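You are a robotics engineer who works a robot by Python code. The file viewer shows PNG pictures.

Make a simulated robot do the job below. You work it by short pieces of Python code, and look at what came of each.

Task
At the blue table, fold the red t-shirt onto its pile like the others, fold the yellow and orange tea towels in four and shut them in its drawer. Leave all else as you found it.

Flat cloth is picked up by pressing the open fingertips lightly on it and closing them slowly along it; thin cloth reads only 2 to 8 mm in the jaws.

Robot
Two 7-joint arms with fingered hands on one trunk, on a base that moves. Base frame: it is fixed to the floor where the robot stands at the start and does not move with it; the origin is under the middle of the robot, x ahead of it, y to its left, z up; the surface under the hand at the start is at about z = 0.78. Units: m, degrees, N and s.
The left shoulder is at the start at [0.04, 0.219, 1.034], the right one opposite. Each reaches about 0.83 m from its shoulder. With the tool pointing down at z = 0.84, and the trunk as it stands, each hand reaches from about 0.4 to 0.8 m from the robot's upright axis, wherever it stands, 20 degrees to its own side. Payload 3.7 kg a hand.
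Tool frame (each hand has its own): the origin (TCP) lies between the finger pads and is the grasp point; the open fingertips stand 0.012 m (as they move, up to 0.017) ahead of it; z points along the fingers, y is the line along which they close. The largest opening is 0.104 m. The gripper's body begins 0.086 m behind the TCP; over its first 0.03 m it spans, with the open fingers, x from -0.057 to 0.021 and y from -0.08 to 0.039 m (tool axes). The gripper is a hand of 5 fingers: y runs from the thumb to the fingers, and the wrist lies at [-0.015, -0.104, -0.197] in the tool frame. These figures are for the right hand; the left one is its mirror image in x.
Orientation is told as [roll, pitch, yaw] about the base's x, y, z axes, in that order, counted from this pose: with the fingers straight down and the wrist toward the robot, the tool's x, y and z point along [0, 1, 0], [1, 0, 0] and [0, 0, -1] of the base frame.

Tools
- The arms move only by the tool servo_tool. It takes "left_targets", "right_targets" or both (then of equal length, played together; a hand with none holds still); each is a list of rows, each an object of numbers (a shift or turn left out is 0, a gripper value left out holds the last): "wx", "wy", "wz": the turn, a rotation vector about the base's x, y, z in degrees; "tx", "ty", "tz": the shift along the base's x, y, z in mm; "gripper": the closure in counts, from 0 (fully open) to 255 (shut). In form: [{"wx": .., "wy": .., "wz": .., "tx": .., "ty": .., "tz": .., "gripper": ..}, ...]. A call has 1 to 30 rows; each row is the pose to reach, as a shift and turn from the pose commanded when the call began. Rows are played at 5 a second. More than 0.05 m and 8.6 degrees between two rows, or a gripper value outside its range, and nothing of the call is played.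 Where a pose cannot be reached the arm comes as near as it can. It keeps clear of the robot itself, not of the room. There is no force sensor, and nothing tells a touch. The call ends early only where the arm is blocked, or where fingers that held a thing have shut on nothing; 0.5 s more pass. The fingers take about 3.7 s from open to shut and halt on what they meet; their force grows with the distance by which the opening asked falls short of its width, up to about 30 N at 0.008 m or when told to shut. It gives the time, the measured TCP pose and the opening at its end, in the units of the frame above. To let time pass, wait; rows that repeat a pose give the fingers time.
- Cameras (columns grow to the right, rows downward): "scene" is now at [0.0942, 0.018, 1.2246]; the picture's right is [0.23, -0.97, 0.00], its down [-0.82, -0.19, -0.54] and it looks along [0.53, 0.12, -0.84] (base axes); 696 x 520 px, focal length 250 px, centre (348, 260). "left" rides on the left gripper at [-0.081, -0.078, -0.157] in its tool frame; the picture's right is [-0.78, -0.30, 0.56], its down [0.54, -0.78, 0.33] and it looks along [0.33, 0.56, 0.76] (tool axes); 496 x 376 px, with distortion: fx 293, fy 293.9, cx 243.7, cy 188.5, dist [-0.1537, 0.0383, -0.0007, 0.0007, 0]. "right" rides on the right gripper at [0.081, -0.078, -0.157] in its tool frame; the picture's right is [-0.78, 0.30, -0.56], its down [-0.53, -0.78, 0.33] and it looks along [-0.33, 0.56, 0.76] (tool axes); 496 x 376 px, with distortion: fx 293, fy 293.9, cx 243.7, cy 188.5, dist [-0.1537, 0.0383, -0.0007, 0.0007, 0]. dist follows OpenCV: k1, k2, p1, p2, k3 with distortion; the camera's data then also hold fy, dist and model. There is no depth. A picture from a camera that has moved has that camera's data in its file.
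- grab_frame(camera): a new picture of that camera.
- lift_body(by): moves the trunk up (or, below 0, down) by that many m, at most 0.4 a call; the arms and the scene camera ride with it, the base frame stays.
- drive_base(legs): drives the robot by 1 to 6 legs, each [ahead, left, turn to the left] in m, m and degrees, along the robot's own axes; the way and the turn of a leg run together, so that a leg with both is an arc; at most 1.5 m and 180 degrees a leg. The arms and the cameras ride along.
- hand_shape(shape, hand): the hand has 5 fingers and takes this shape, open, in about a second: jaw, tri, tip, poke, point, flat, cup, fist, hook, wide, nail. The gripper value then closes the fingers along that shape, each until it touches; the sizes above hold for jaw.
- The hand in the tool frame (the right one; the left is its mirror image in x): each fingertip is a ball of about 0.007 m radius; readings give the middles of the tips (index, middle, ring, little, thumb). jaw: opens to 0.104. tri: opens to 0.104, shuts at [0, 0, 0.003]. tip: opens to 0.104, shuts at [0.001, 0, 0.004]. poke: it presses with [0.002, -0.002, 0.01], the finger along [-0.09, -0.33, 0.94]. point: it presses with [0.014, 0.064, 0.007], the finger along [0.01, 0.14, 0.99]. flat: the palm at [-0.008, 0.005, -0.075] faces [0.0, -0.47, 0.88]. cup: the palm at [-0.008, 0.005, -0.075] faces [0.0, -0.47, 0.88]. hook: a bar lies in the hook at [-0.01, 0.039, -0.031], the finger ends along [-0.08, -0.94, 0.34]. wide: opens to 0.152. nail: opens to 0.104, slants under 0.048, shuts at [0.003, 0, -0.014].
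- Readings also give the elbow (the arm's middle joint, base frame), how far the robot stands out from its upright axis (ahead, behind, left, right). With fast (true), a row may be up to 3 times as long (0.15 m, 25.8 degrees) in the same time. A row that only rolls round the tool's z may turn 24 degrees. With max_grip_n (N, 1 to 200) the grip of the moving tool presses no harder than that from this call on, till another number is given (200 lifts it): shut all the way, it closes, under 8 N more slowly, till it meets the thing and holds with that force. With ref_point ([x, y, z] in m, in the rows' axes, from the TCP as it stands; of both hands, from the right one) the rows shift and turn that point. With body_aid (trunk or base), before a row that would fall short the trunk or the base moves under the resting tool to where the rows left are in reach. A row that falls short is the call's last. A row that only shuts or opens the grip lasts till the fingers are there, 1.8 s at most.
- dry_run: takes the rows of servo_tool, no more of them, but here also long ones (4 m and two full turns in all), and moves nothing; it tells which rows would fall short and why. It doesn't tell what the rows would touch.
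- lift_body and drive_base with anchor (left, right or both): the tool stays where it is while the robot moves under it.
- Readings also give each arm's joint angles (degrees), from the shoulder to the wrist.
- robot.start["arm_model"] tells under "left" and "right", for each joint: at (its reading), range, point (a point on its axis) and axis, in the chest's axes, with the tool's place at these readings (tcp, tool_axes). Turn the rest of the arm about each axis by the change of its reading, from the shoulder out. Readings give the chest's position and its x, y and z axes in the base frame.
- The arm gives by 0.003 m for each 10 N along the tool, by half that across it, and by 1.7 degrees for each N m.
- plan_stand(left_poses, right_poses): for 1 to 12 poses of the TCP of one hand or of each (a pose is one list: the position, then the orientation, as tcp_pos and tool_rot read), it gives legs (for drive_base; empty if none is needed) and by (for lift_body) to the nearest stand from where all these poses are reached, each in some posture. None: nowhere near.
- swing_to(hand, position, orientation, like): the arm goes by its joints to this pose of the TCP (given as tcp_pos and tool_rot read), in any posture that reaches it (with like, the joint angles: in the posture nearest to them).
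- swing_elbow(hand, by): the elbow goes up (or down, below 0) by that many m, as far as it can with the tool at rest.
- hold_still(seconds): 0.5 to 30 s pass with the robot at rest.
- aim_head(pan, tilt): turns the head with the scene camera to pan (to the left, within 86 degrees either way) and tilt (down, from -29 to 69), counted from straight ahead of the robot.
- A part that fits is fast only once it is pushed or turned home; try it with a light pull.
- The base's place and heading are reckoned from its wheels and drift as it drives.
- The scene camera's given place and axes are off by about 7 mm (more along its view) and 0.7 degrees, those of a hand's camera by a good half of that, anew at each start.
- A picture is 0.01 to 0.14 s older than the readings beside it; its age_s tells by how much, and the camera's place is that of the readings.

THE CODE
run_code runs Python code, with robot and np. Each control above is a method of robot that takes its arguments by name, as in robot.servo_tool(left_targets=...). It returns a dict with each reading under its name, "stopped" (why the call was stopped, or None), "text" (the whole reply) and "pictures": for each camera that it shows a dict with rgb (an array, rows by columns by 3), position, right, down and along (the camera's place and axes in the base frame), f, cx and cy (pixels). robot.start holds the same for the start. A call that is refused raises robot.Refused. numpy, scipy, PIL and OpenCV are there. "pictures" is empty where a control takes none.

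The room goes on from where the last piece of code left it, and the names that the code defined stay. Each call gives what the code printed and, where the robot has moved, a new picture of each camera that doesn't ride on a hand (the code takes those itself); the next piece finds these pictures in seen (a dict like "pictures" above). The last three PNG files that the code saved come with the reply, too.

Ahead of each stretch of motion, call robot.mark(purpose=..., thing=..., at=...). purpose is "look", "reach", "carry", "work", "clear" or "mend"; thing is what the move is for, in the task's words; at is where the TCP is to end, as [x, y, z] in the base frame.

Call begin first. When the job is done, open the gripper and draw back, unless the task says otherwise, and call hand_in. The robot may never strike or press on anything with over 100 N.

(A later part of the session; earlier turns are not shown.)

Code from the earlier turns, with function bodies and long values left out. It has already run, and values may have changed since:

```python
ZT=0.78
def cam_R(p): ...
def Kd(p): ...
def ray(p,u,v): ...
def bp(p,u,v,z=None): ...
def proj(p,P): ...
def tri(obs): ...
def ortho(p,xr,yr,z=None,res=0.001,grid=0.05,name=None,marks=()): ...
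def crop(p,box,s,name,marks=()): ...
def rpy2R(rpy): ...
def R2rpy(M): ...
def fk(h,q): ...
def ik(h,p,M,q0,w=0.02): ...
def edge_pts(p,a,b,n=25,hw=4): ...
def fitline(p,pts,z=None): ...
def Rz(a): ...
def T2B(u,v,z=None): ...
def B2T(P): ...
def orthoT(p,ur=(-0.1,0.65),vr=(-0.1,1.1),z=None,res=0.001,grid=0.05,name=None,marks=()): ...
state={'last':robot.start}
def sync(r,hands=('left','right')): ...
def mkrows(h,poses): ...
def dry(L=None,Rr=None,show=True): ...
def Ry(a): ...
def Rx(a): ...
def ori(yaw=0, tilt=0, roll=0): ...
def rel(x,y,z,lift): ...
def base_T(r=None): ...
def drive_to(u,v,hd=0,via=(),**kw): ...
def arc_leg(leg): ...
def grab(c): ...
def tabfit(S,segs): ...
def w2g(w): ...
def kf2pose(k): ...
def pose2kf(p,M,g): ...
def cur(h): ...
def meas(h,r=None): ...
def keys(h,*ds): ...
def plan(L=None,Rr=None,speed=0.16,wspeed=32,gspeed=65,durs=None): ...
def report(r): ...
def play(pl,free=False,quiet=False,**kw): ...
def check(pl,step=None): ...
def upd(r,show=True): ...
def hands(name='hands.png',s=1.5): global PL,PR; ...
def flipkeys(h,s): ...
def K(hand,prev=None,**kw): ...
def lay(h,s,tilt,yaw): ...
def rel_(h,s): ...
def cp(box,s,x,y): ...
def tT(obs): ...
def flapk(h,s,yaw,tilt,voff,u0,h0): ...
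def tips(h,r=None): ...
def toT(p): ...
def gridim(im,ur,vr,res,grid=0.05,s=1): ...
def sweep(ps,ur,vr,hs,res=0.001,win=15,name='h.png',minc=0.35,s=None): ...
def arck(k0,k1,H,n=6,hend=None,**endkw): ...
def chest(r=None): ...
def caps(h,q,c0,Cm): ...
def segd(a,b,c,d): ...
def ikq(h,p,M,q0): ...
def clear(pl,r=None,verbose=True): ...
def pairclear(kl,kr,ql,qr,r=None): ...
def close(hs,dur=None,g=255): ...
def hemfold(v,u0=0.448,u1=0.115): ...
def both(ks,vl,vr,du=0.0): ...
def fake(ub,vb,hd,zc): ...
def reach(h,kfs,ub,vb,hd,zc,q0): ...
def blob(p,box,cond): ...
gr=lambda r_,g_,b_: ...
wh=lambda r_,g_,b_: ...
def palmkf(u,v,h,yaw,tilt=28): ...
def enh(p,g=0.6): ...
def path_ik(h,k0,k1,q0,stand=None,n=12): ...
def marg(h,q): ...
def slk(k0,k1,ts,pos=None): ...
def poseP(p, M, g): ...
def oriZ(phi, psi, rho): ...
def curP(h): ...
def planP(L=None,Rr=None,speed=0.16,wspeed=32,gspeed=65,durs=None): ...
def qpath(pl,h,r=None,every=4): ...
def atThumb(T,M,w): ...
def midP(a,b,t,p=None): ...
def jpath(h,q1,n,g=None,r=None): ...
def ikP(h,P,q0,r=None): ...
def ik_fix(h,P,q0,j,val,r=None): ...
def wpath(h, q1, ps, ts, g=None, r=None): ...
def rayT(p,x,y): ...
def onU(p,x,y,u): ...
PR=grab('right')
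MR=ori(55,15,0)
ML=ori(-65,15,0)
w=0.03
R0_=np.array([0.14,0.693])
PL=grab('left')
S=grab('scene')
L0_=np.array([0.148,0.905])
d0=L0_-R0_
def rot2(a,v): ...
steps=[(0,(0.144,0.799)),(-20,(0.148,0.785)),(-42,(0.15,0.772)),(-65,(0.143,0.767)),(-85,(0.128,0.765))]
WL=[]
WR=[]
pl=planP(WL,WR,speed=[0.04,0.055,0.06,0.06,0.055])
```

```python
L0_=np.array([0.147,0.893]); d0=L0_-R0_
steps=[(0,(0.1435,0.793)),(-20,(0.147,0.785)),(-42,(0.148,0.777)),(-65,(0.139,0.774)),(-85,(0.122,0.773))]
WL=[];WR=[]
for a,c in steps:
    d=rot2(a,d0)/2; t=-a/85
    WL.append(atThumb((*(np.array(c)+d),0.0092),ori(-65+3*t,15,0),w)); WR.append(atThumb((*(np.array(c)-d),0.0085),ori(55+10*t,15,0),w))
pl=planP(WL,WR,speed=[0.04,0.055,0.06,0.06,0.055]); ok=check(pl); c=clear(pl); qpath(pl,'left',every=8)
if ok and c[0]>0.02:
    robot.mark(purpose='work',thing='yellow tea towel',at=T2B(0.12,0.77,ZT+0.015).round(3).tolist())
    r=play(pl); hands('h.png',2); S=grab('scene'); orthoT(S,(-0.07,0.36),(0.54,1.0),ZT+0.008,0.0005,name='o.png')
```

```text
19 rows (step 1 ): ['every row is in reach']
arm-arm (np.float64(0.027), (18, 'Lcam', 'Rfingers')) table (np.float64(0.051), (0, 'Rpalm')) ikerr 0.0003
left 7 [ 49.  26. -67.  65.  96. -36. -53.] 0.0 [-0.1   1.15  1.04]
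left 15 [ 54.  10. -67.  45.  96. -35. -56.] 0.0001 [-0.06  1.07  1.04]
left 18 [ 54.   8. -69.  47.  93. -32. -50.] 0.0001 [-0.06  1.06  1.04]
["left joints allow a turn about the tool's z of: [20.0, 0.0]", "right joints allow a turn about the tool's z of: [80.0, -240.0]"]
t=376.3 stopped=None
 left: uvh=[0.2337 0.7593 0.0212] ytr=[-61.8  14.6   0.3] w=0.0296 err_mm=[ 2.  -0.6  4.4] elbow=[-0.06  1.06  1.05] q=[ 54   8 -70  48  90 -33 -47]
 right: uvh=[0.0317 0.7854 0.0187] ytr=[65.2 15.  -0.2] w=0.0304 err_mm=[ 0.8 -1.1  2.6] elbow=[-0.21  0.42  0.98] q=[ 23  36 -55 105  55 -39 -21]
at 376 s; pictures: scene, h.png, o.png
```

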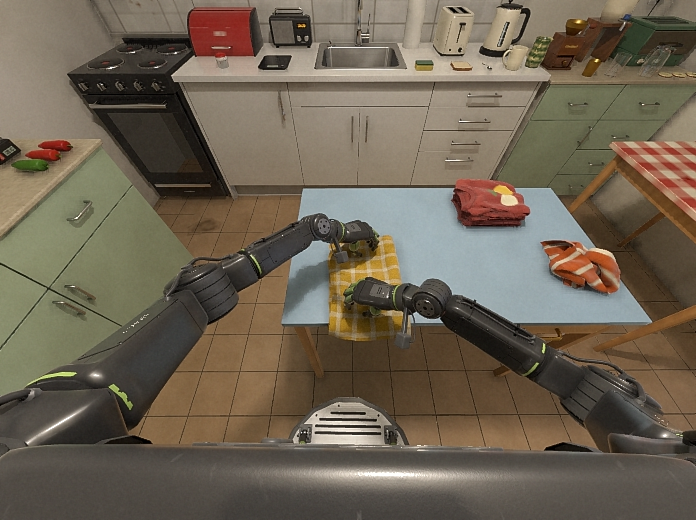

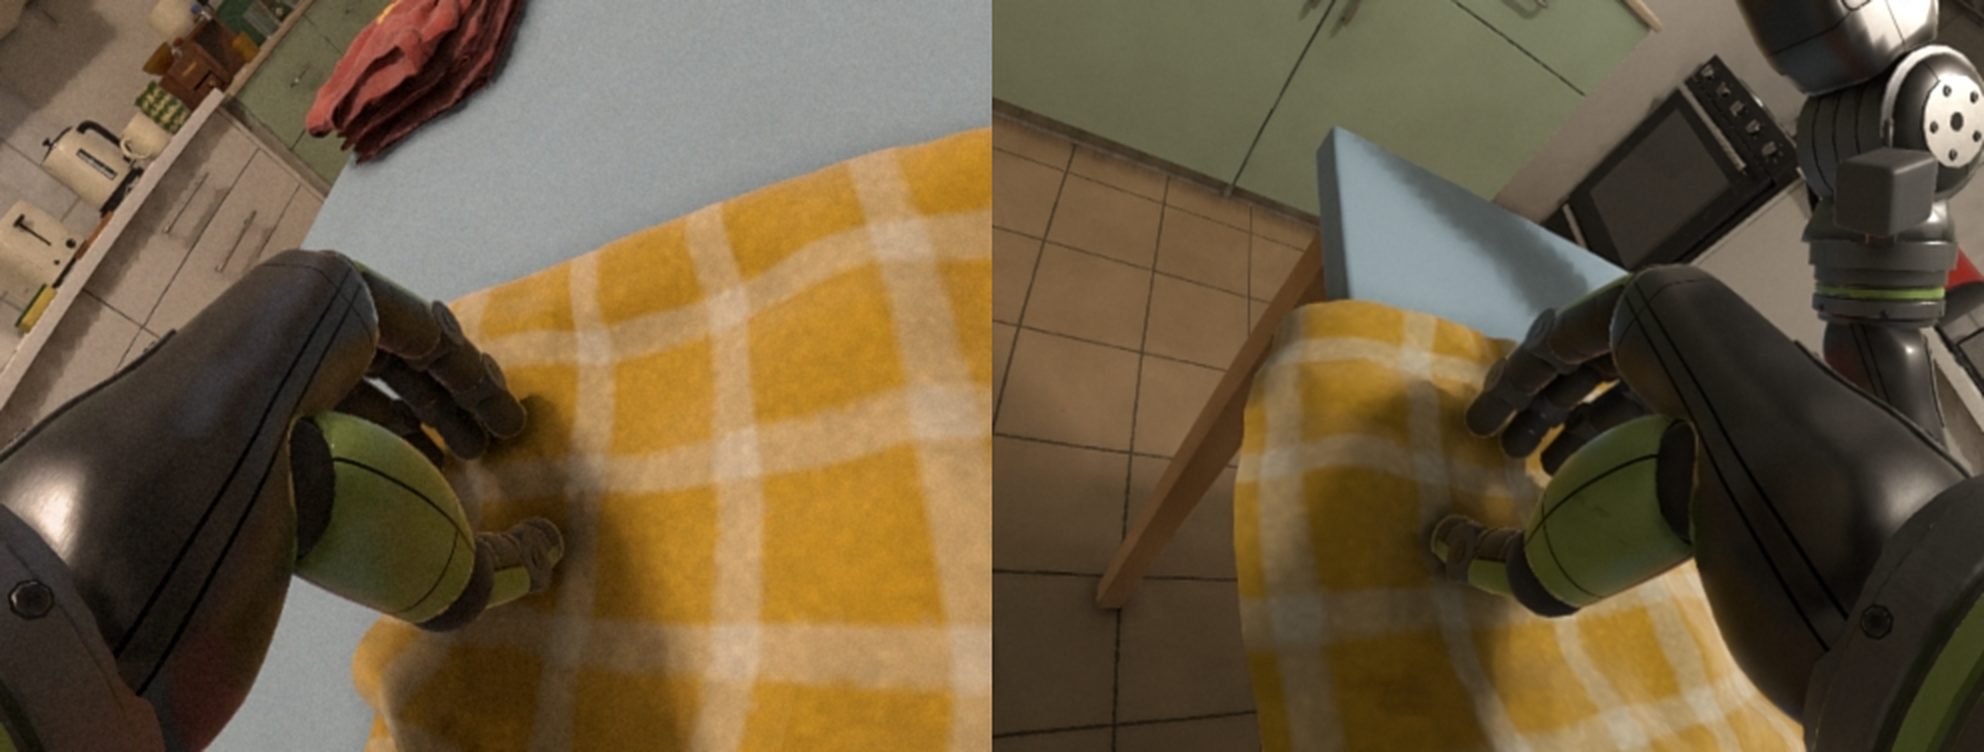

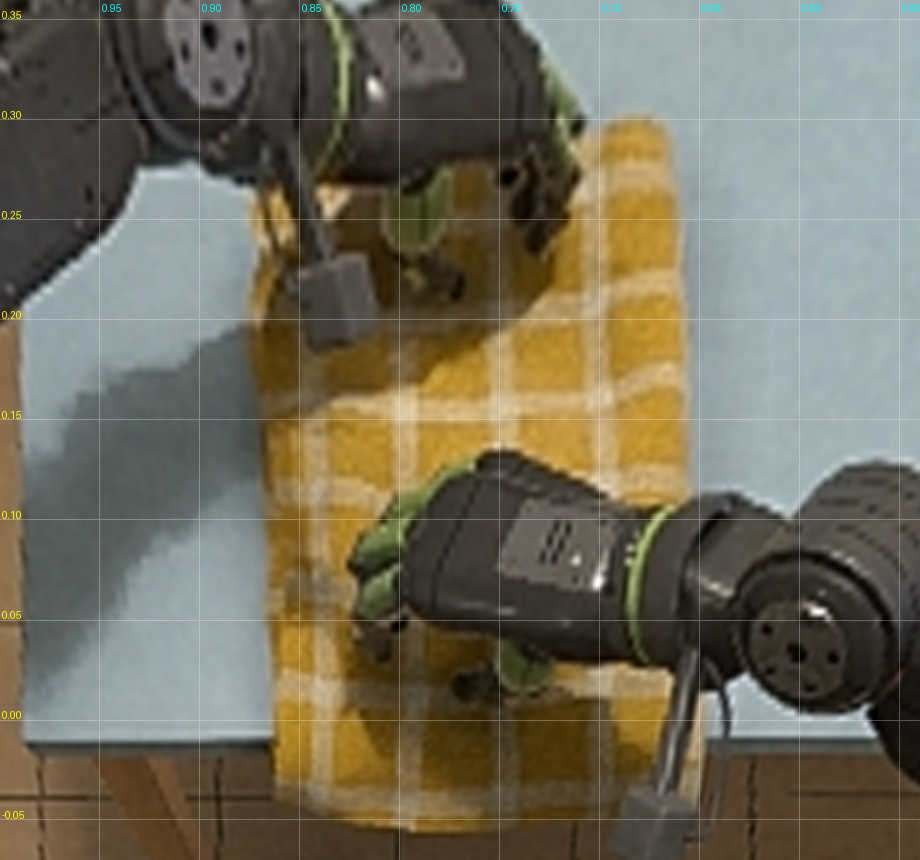

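```python
MeL=ori(-28,68,0); MeR=ori(25,68,0); w=0.06
WL=[K('left',dh=0.035),kf2pose(np.array([0.10,0.87,0.10,-50,30,0,150])),atThumb((-0.05,0.87,0.03),ori(-35,55,0),w),atThumb((-0.062,0.862,-0.04),MeL,w)]
WR=[K('right',dh=0.035,dv=-0.02),kf2pose(np.array([-0.01,0.69,0.075,45,35,0,150])),atThumb((-0.07,0.655,0.0),ori(30,58,0),w),atThumb((-0.062,0.657,-0.04),MeR,w)]
pl=planP(WL,WR,speed=[0.08,0.14,0.14,0.1]); ok=check(pl); c=clear(pl); qpath(pl,'left',every=5); qpath(pl,'right',every=10)
```

```text
18 rows (step 1 ): ['every row is in reach']
arm-arm (np.float64(0.029), (0, 'Lcam', 'Rfingers')) table (np.float64(0.064), (0, 'Lpalm')) ikerr 0.0002
left 4 [ 55.  23. -73.  73.  80. -30. -25.] 0.0 [-0.07  1.14  1.06]
left 9 [ 21.  46. -52. 113.  32. -19.  13.] 0.0 [-0.23  1.25  1.01]
left 14 [-29.  21. -26. 108.  -1.  21.   6.] 0.0 [-0.45  1.14  0.95]
left 17 [-26.  11. -25.  83.  -2.  50.   0.] 0.0 [-0.44  1.08  0.94]
right 9 [-18.  51. -28. 122.  38.  -3.  -7.] 0.0 [-0.37  0.35  1.02]
right 17 [-23.  31. -34.  84.  24.  57.  -9.] 0.0 [-0.42  0.44  0.96]
at 376 s; pictures: scene
```

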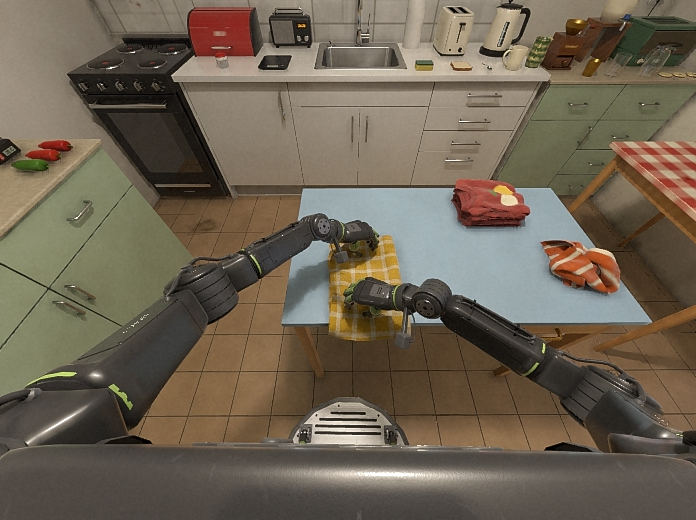

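```python
WL=[K('left',dh=0.035),kf2pose(np.array([0.10,0.87,0.10,-50,30,0,150])),atThumb((-0.06,0.875,0.03),ori(-35,55,0),w),atThumb((-0.068,0.865,-0.045),MeL,w)]
WR=[K('right',dh=0.035,dv=-0.02),kf2pose(np.array([-0.01,0.69,0.075,45,35,0,150])),atThumb((-0.075,0.655,0.0),ori(30,58,0),w),atThumb((-0.068,0.655,-0.045),MeR,w)]
pl=planP(WL,WR,speed=[0.08,0.14,0.14,0.1]); ok=check(pl); c=clear(pl)
if ok:
    robot.mark(purpose='reach',thing='yellow tea towel',at=T2B(-0.017,0.76,ZT).round(3).tolist())
    r=play(pl,free=True); hands('h.png',2); S=grab('scene'); orthoT(S,(-0.09,0.34),(0.56,0.98),ZT+0.005,0.0004,name='o.png')
```

```text
18 rows (step 1 ): ['every row is in reach']
arm-arm (np.float64(0.029), (0, 'Lcam', 'Rfingers')) table (np.float64(0.065), (0, 'Rpalm')) ikerr 0.0002
["left joints allow a turn about the tool's z of: [100.0, -50.0]", "right joints allow a turn about the tool's z of: [150.0, -120.0]"]
t=381.3 stopped=None
 left: uvh=[-0.0576  0.8592 -0.0104] ytr=[-27.9  67.7   0.3] w=0.0603 err_mm=[-0.2 -0.2 -0.5] elbow=[-0.44  1.09  0.94] q=[-26  11 -25  82  -1  50  -1]
 right: uvh=[-0.0585  0.6595 -0.0094] ytr=[24.9 68.2  0.2] w=0.0589 err_mm=[-1.4 -0.5  0.5] elbow=[-0.42  0.44  0.96] q=[-23  31 -35  83  24  59  -9]
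at 381 s; pictures: scene, h.png, o.png
```

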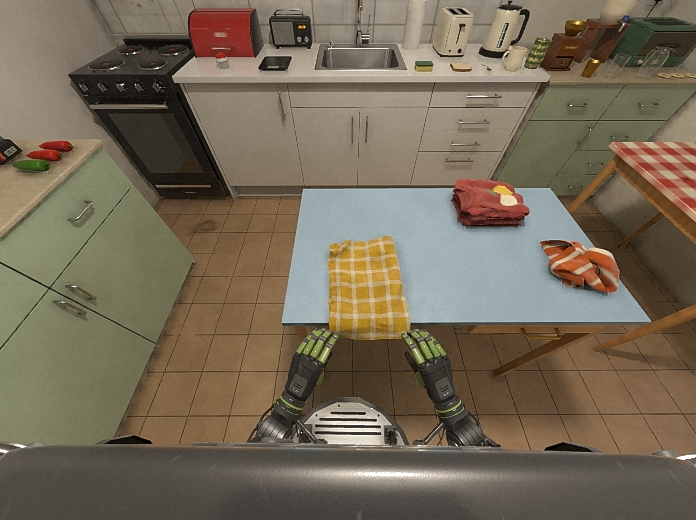

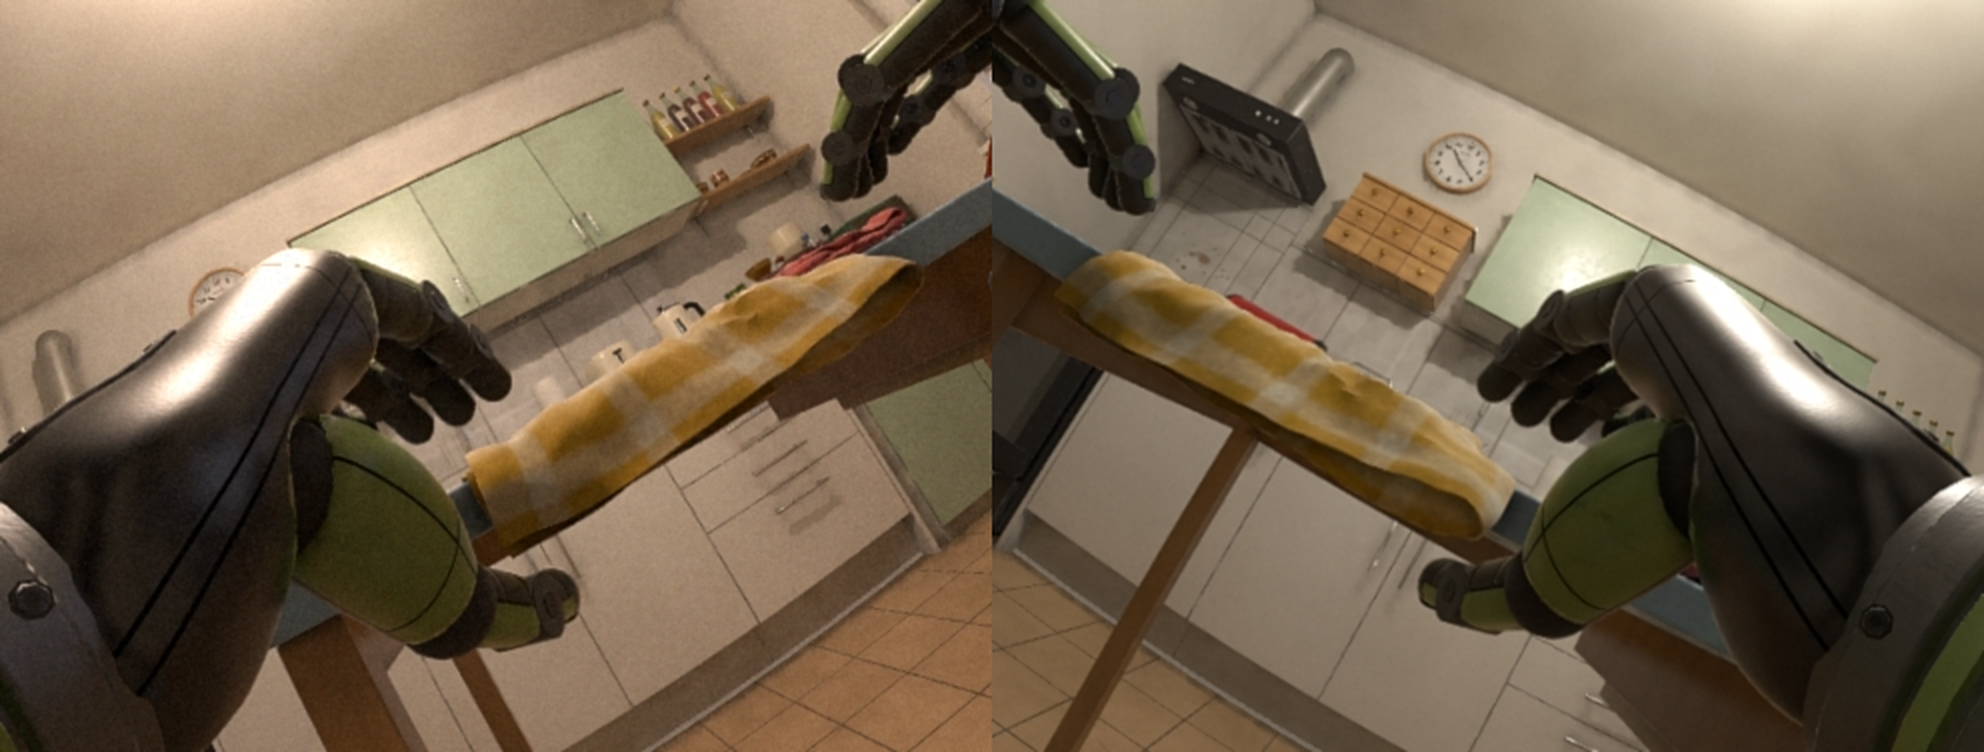

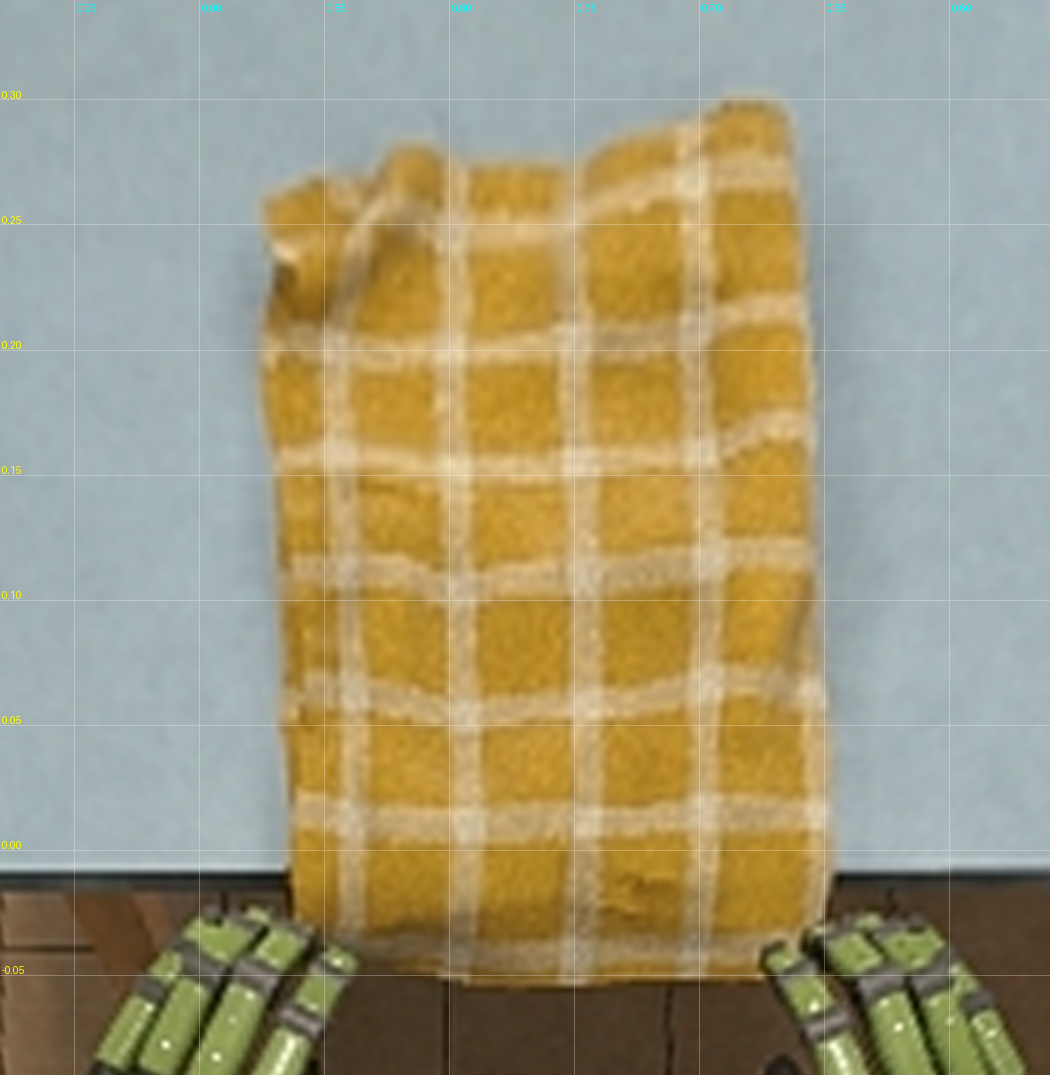

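```python
crop(enh(PL,0.6),(220,110,480,300),4,'c1.png'); crop(enh(PR,0.6),(15,110,275,300),4,'c2.png')
for n,a,b in [('leftcorner',(252,272),(32,147)),('tube',(458,141),(244,266)),('t2 edge',(335,225),(95,182))]:
    print(n,tT([(PL,*a),(PR,*b)]))
for x,y in [(470,100),(490,92)]: print('edge L cam',onU(PL,x,y,-0.005))
for x,y in [(5,98),(30,114),(270,248)]: print('edge R cam',onU(PR,x,y,-0.005))
```

```text
leftcorner (array([-0.0187,  0.8635, -0.028 ]), array([0.0018, 0.0018]))
tube (array([-0.0299,  0.6496, -0.0234]), array([0.0029, 0.0029]))
t2 edge (array([-0.0225,  0.7886, -0.0268]), array([0.0041, 0.0041]))
edge L cam [-0.005  0.578  0.002]
edge L cam [-0.005  0.547 -0.001]
edge R cam [-0.005  0.94   0.   ]
edge R cam [-0.005  0.901 -0.001]
edge R cam [-0.005  0.637  0.003]
at 381 s; pictures: c1.png, c2.png
```

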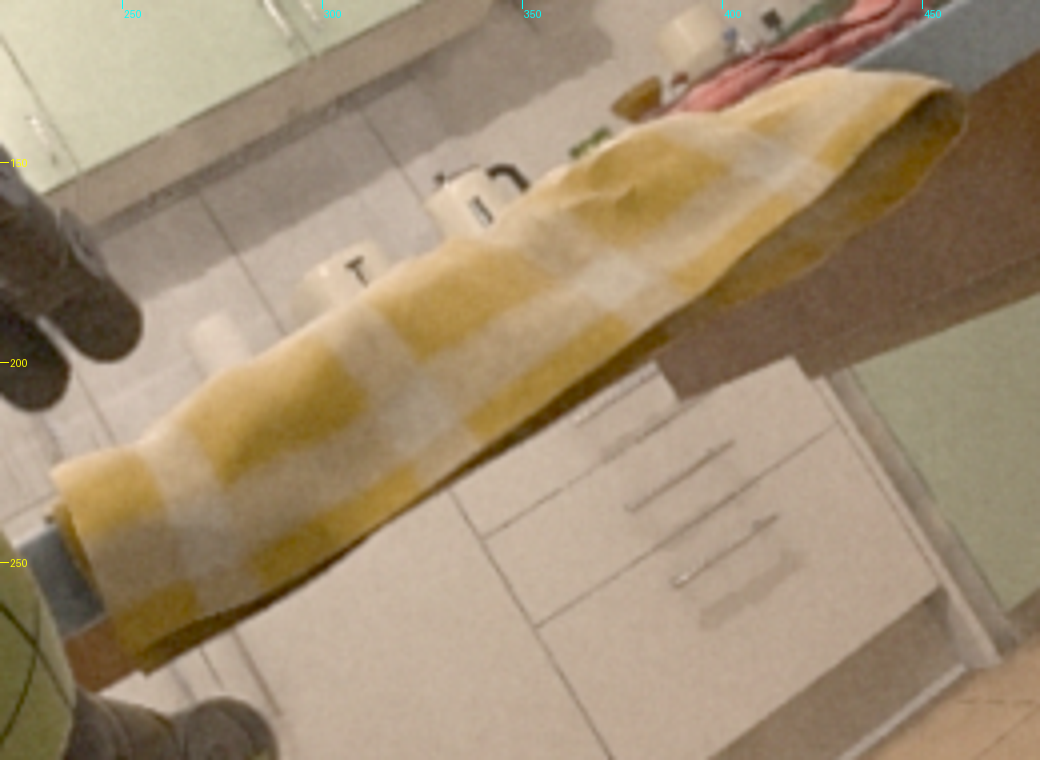

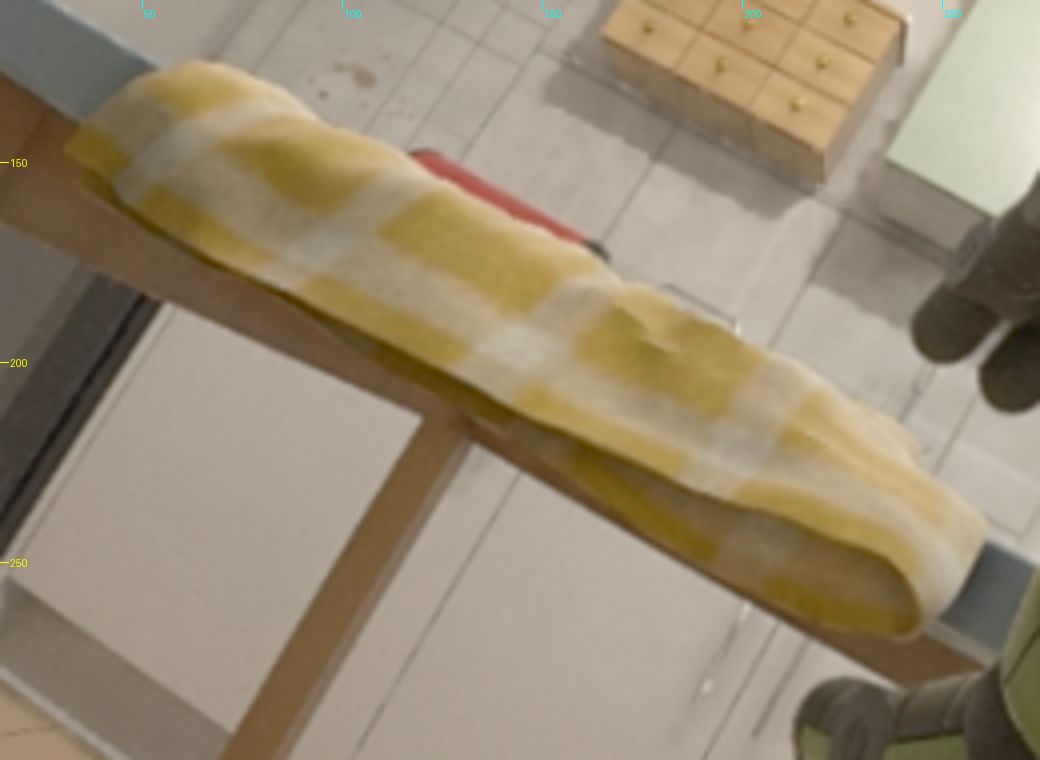

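```python
w=0.078
hook=[(-0.035,-0.054),(0.010,-0.051),(-0.006,-0.043),(-0.018,-0.028),(-0.019,-0.008)]
WL=[atThumb((u,0.838+(0.012 if i==0 else 0),h),MeL,w) for i,(u,h) in enumerate(hook)]
WR=[atThumb((u,0.675-(0.010 if i==0 else 0),h),MeR,w) for i,(u,h) in enumerate(hook)]
pl=planP(WL,WR,speed=[0.06,0.06,0.04,0.04,0.04]); ok=check(pl); c=clear(pl)
if ok:
    r=play(pl); hands('h.png',2); print(tips('left').round(3),tips('right').round(3))
```

```text
15 rows (step 1 ): ['every row is in reach']
arm-arm (np.float64(0.101), (14, 'Lcam', 'Rcam')) table (np.float64(0.001), (7, 'Lpalm')) ikerr 0.0003
["left joints allow a turn about the tool's z of: [260.0, -30.0]", "right joints allow a turn about the tool's z of: [80.0, -110.0]"]
t=385.3 stopped=None
 left: uvh=[-0.005   0.8309  0.0352] ytr=[-28.2  67.9  -0. ] w=0.0786 err_mm=[ 0.4  0.1 -0.2] elbow=[-0.42  1.08  0.93] q=[-22  10 -26  91  -1  38  -1]
 right: uvh=[-0.0042  0.6815  0.0351] ytr=[24.9 68.2  0.1] w=0.0783 err_mm=[ 0.8 -0.  -0.3] elbow=[-0.4   0.44  0.96] q=[-20  31 -33  93  28  46 -11]
[[ 0.011  0.816  0.077]
 [ 0.018  0.831  0.076]
 [ 0.025  0.847  0.077]
 [ 0.019  0.866  0.081]
 [-0.018  0.837 -0.009]] [[ 0.012  0.696  0.077]
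 [ 0.02   0.68   0.077]
 [ 0.022  0.664  0.077]
 [ 0.018  0.645  0.085]
 [-0.017  0.676 -0.01 ]]
at 385 s; pictures: scene, h.png
```

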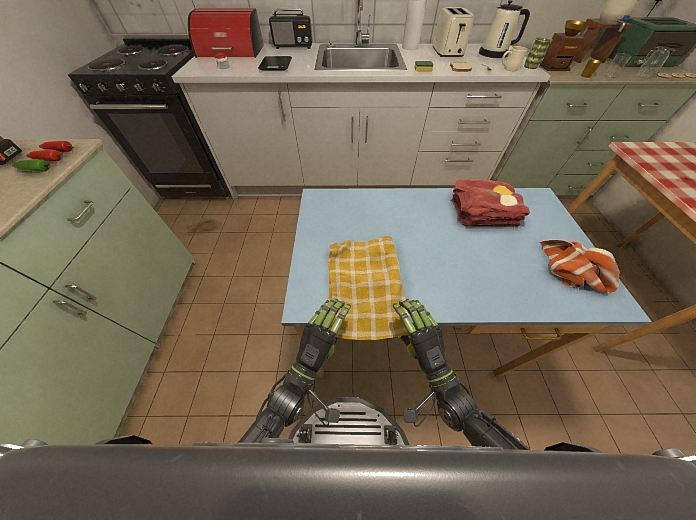

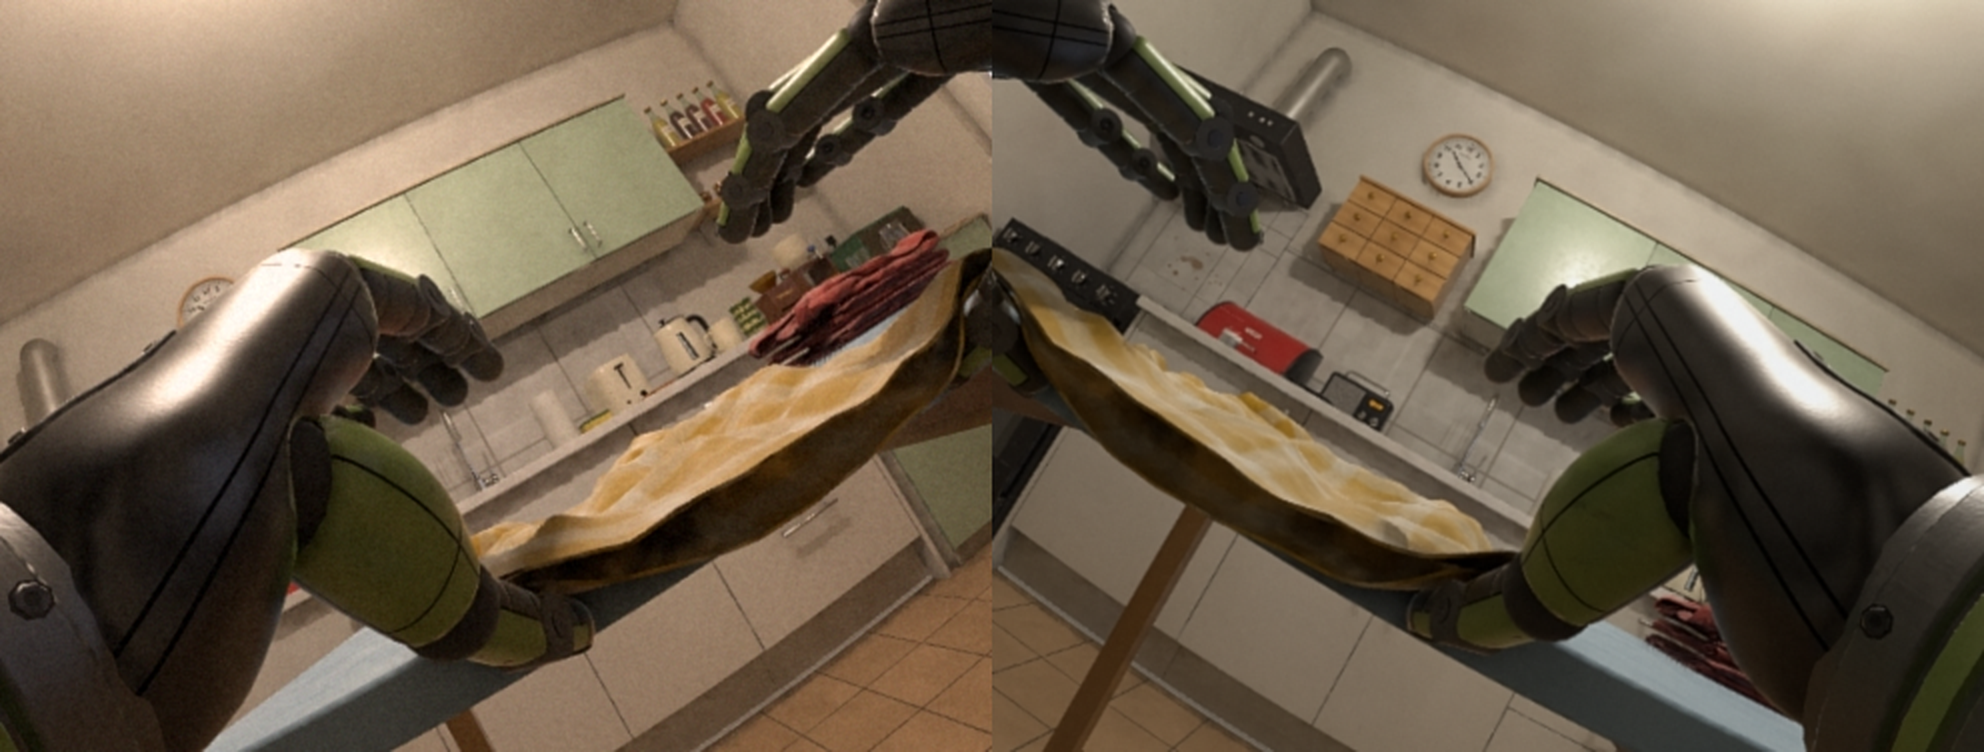

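```python
seq=[(-0.021,-0.006,0.04),(-0.022,-0.003,0.0),(-0.022,-0.003,0.0)]
WL=[atThumb((u,0.838,h),MeL,w_) for u,h,w_ in seq]; WR=[atThumb((u,0.675,h),MeR,w_) for u,h,w_ in seq]
r=play(planP(WL,WR,durs=[1.5,1.7,0.3]))
for h in ('left','right'): print(h,np.round(np.array(r[h+'_fingertips'])[[0,1,2,4]]*1000,1).tolist())
hands('h.png',2); S=grab('scene'); orthoT(S,(-0.09,0.34),(0.56,0.98),ZT+0.005,0.0005,name='o.png')
```

```text
["left joints allow a turn about the tool's z of: [100.0, -40.0]", "right joints allow a turn about the tool's z of: [90.0, -110.0]"]
t=389.9 stopped=None
 left: uvh=[-0.0207  0.8379  0.0038] ytr=[-28.2  67.9   0.1] w=0.0000 err_mm=[ 0.6  0.3 -0.4] elbow=[-0.42  1.07  0.93] q=[-22   9 -26  83  -1  45  -1]
 right: uvh=[-0.0196  0.6755  0.0041] ytr=[24.8 68.2  0.2] w=0.0000 err_mm=[ 1.7  0.2 -0.1] elbow=[-0.4   0.45  0.95] q=[-19  30 -35  85  26  53  -9]
left [[-6.2, 5.1, 4.8], [11.9, 1.8, 4.4], [26.4, -4.2, -2.0], [0.5, -6.4, 4.8]]
right [[7.1, 4.0, 3.5], [-9.9, 1.6, 3.5], [-26.9, 0.2, 1.1], [0.2, -6.6, 3.5]]
at 390 s; pictures: scene, h.png, o.png
```

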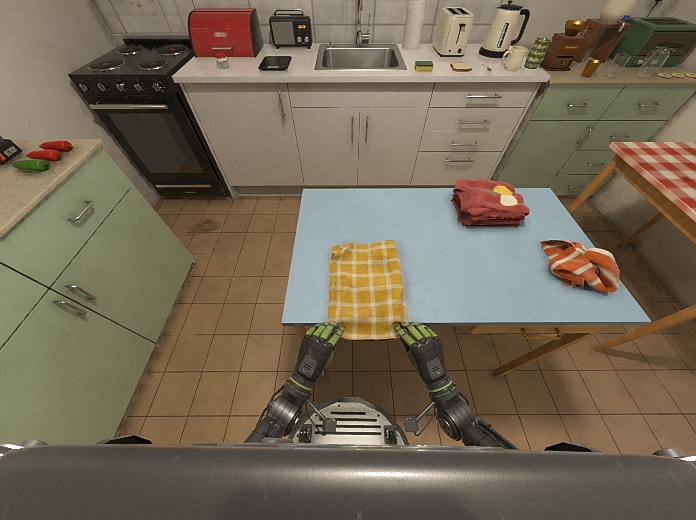

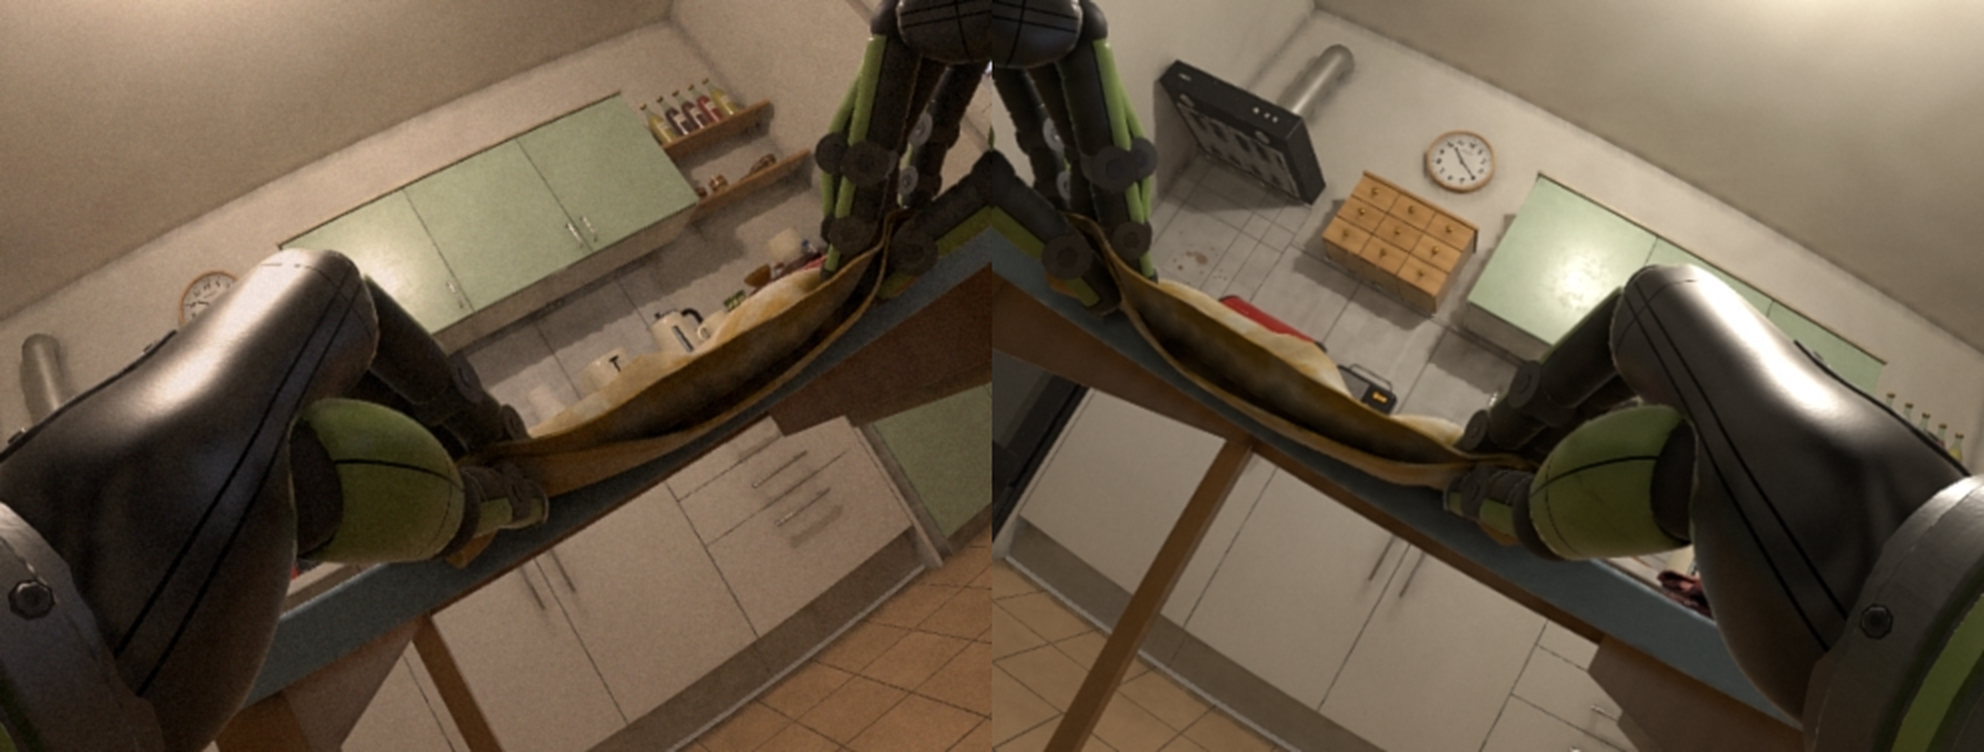

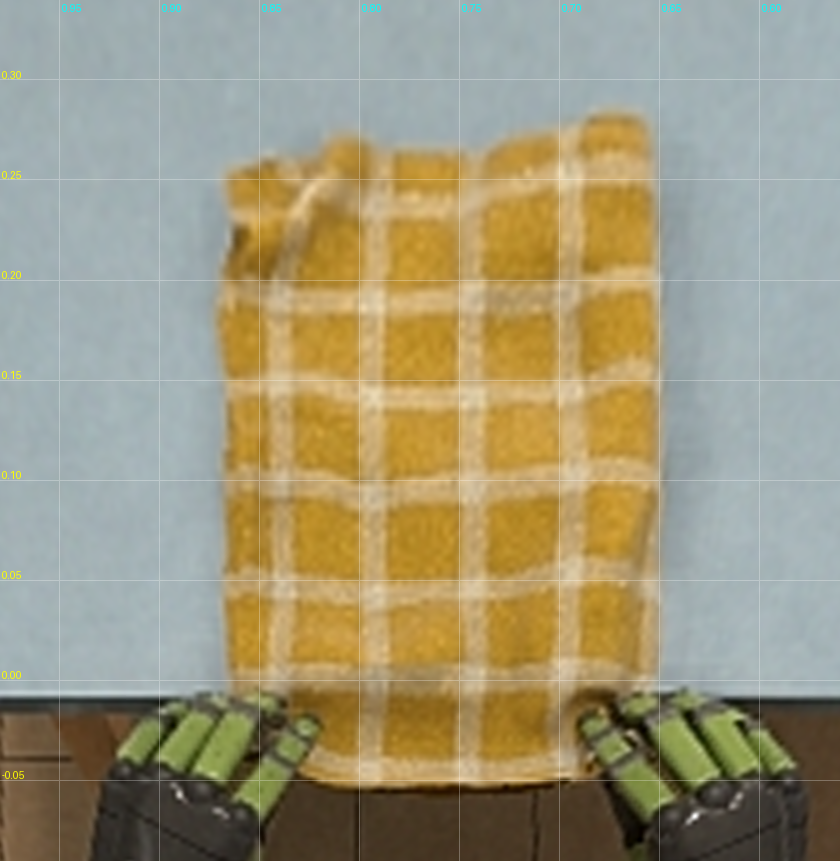

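```python
path=[(-0.012,0.045,62,26,0),(0.04,0.085,42,26,3),(0.11,0.095,18,24,7),(0.175,0.072,-2,22,10),(0.208,0.05,-10,20,11)]
L_=[np.array([u,0.838+0.002*i/4,h,-y-2,t,-ro,255]) for i,(u,h,t,y,ro) in enumerate(path)]
R_=[np.array([u+0.006*i/4,0.675+0.002*i/4,h,y,t,ro,255]) for i,(u,h,t,y,ro) in enumerate(path)]
pl=plan(L_,R_,speed=[0.06,0.08,0.09,0.08,0.06],wspeed=28); ok=check(pl); c=clear(pl); qpath(pl,'left',every=7); qpath(pl,'right',every=7)
if ok and c[0]>0.0:
    robot.mark(purpose='work',thing='yellow tea towel',at=T2B(0.225,0.76,ZT+0.025).round(3).tolist())
    r=play(pl,free=True); hands('h.png',2); S=grab('scene'); orthoT(S,(-0.03,0.34),(0.56,0.98),ZT+0.005,0.0005,name='o.png')
```

```text
20 rows (step 1 ): ['every row is in reach']
arm-arm (np.float64(0.041), (19, 'Lcam', 'Rcam')) table (np.float64(0.048), (0, 'Lpalm')) ikerr 0.0003
left 6 [-18.  15. -26. 116.   3. -10.   4.] 0.0 [-0.4   1.11  0.93]
left 13 [ 21.  10. -28. 102.  22. -69.  10.] 0.0 [-0.2   1.08  0.94]
left 19 [ 41.   2. -28.  65.  27. -74.   7.] 0.0 [-0.1   1.03  1.  ]
right 6 [-23.  31. -16. 118.  40.  -3. -18.] 0.0001 [-0.41  0.44  0.96]
right 13 [ 16.  17. -14. 104.  33. -70.  -2.] 0.0 [-0.22  0.5   0.94]
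right 19 [ 38.  10. -19.  69.  32. -77.  -2.] 0.0 [-0.12  0.54  0.99]
["left joints allow a turn about the tool's z of: [50.0, -80.0]", "right joints allow a turn about the tool's z of: [100.0, -50.0]"]
t=394.9 stopped=None
 left: uvh=[0.2095 0.8402 0.0488] ytr=[-21.9 -10.2 -11.2] w=0.0000 err_mm=[ 1.5  0.2 -1.2] elbow=[-0.09  1.06  1.01] q=[ 44   7 -38  67  35 -71  14]
 right: uvh=[0.2159 0.6773 0.0495] ytr=[ 20.2 -10.1  11.1] w=0.0000 err_mm=[ 1.9  0.3 -0.5] elbow=[-0.11  0.53  0.99] q=[ 39  13 -23  70  35 -76   1]
at 395 s; pictures: scene, h.png, o.png
```

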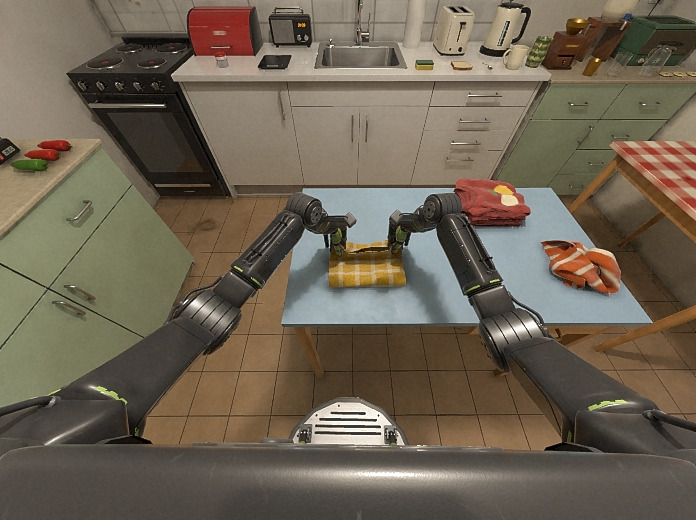

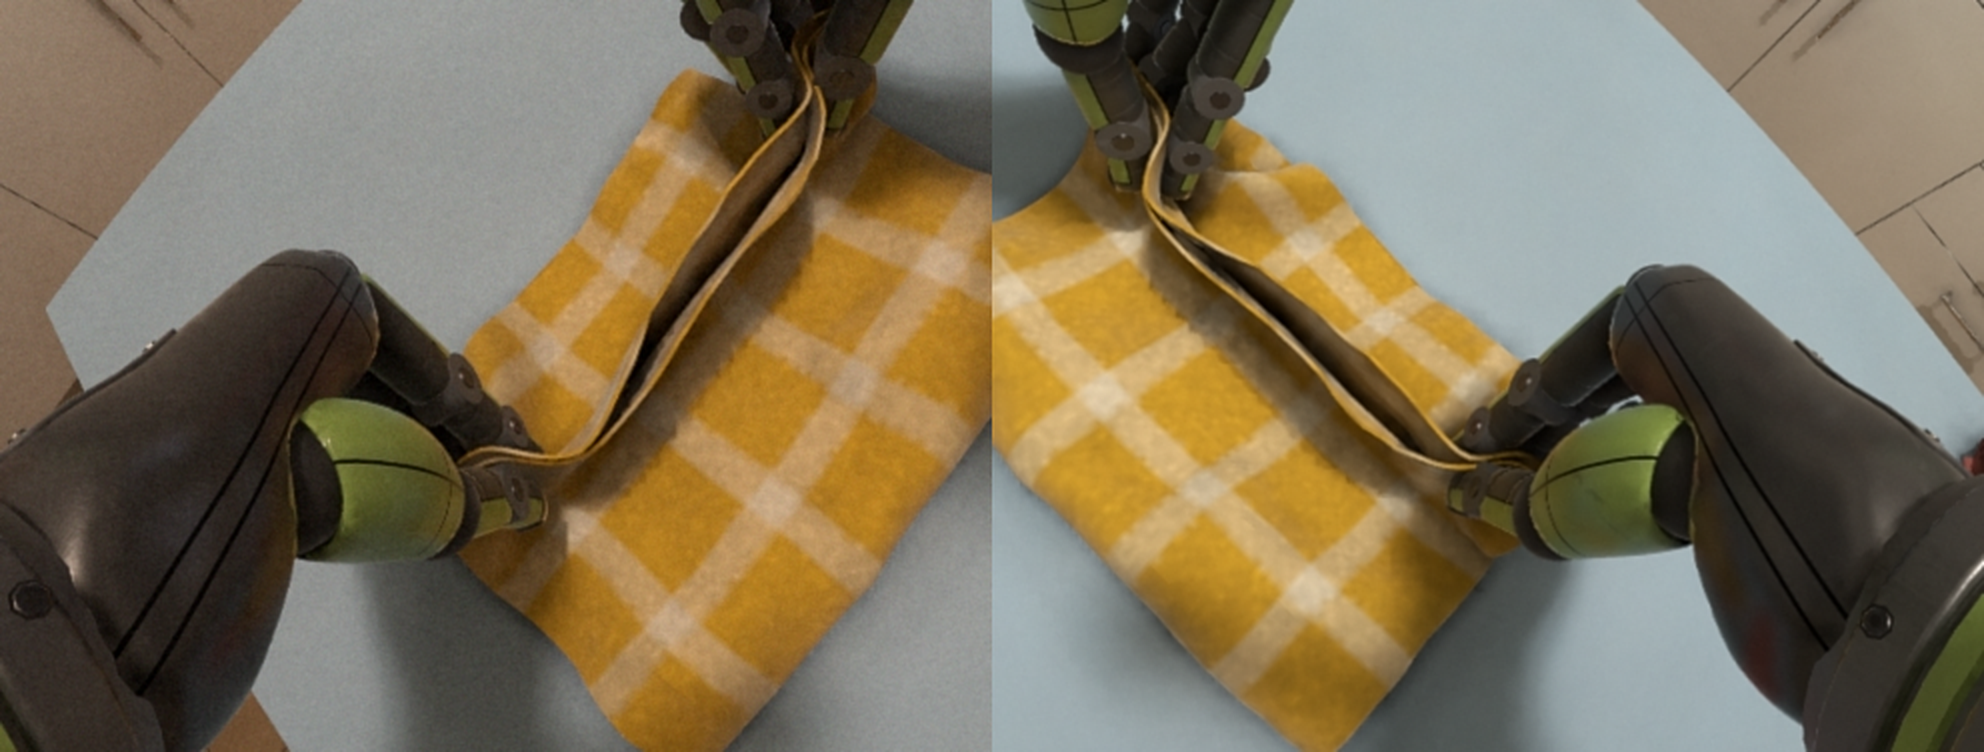

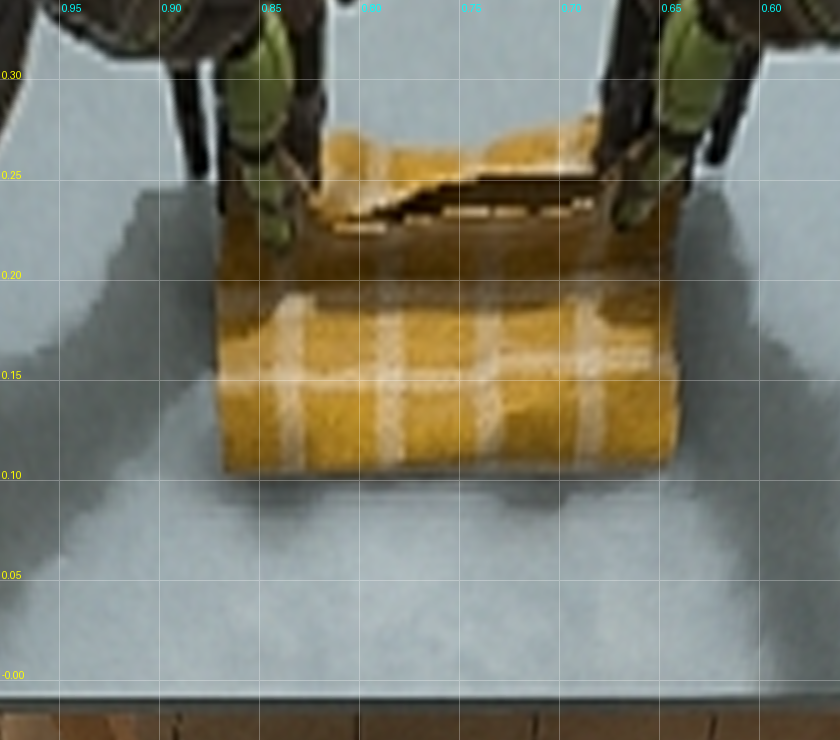

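```python
seq=[(0.218,0.027,-12,255),(0.224,0.027,-10,w2g(0.012)),(0.238,0.029,-6,w2g(0.04)),(0.275,0.033,2,w2g(0.045)),(0.29,0.075,8,w2g(0.045))]
L_=[np.array([u,0.841,h,-22,t,-11,g]) for u,h,t,g in seq]; R_=[np.array([u+0.006,0.676,h+0.002,20,t,11,g]) for u,h,t,g in seq]
pl=plan(L_,R_,durs=[0.7,0.6,1.1,0.8,0.6]); ok=check(pl); c=clear(pl)
if ok:
    robot.mark(purpose='clear',thing='yellow tea towel',at=T2B(0.29,0.76,ZT+0.075).round(3).tolist())
    r=play(pl,free=True); hands('h.png',2); S=grab('scene'); orthoT(S,(-0.03,0.34),(0.56,0.98),ZT+0.015,0.0005,name='o.png')
```

```text
19 rows (step 1 ): ['every row is in reach']
arm-arm (np.float64(0.038), (2, 'Lcam', 'Rcam')) table (np.float64(0.062), (6, 'Lpalm')) ikerr 0.0003
["left joints allow a turn about the tool's z of: [40.0, -80.0]", "right joints allow a turn about the tool's z of: [100.0, -40.0]"]
t=399.9 stopped=None
 left: uvh=[0.2886 0.8404 0.076 ] ytr=[-22.2   8.2 -10.9] w=0.0441 err_mm=[-1.4 -0.6  1. ] elbow=[-0.08  1.06  1.02] q=[ 46   7 -34  60  36 -51   4]
 right: uvh=[0.2947 0.6761 0.0768] ytr=[20.   8.  10.7] w=0.0438 err_mm=[-1.3  0.1 -0.2] elbow=[-0.1   0.54  1.  ] q=[ 42  11 -19  62  39 -57 -10]
at 400 s; pictures: scene, h.png, o.png
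```

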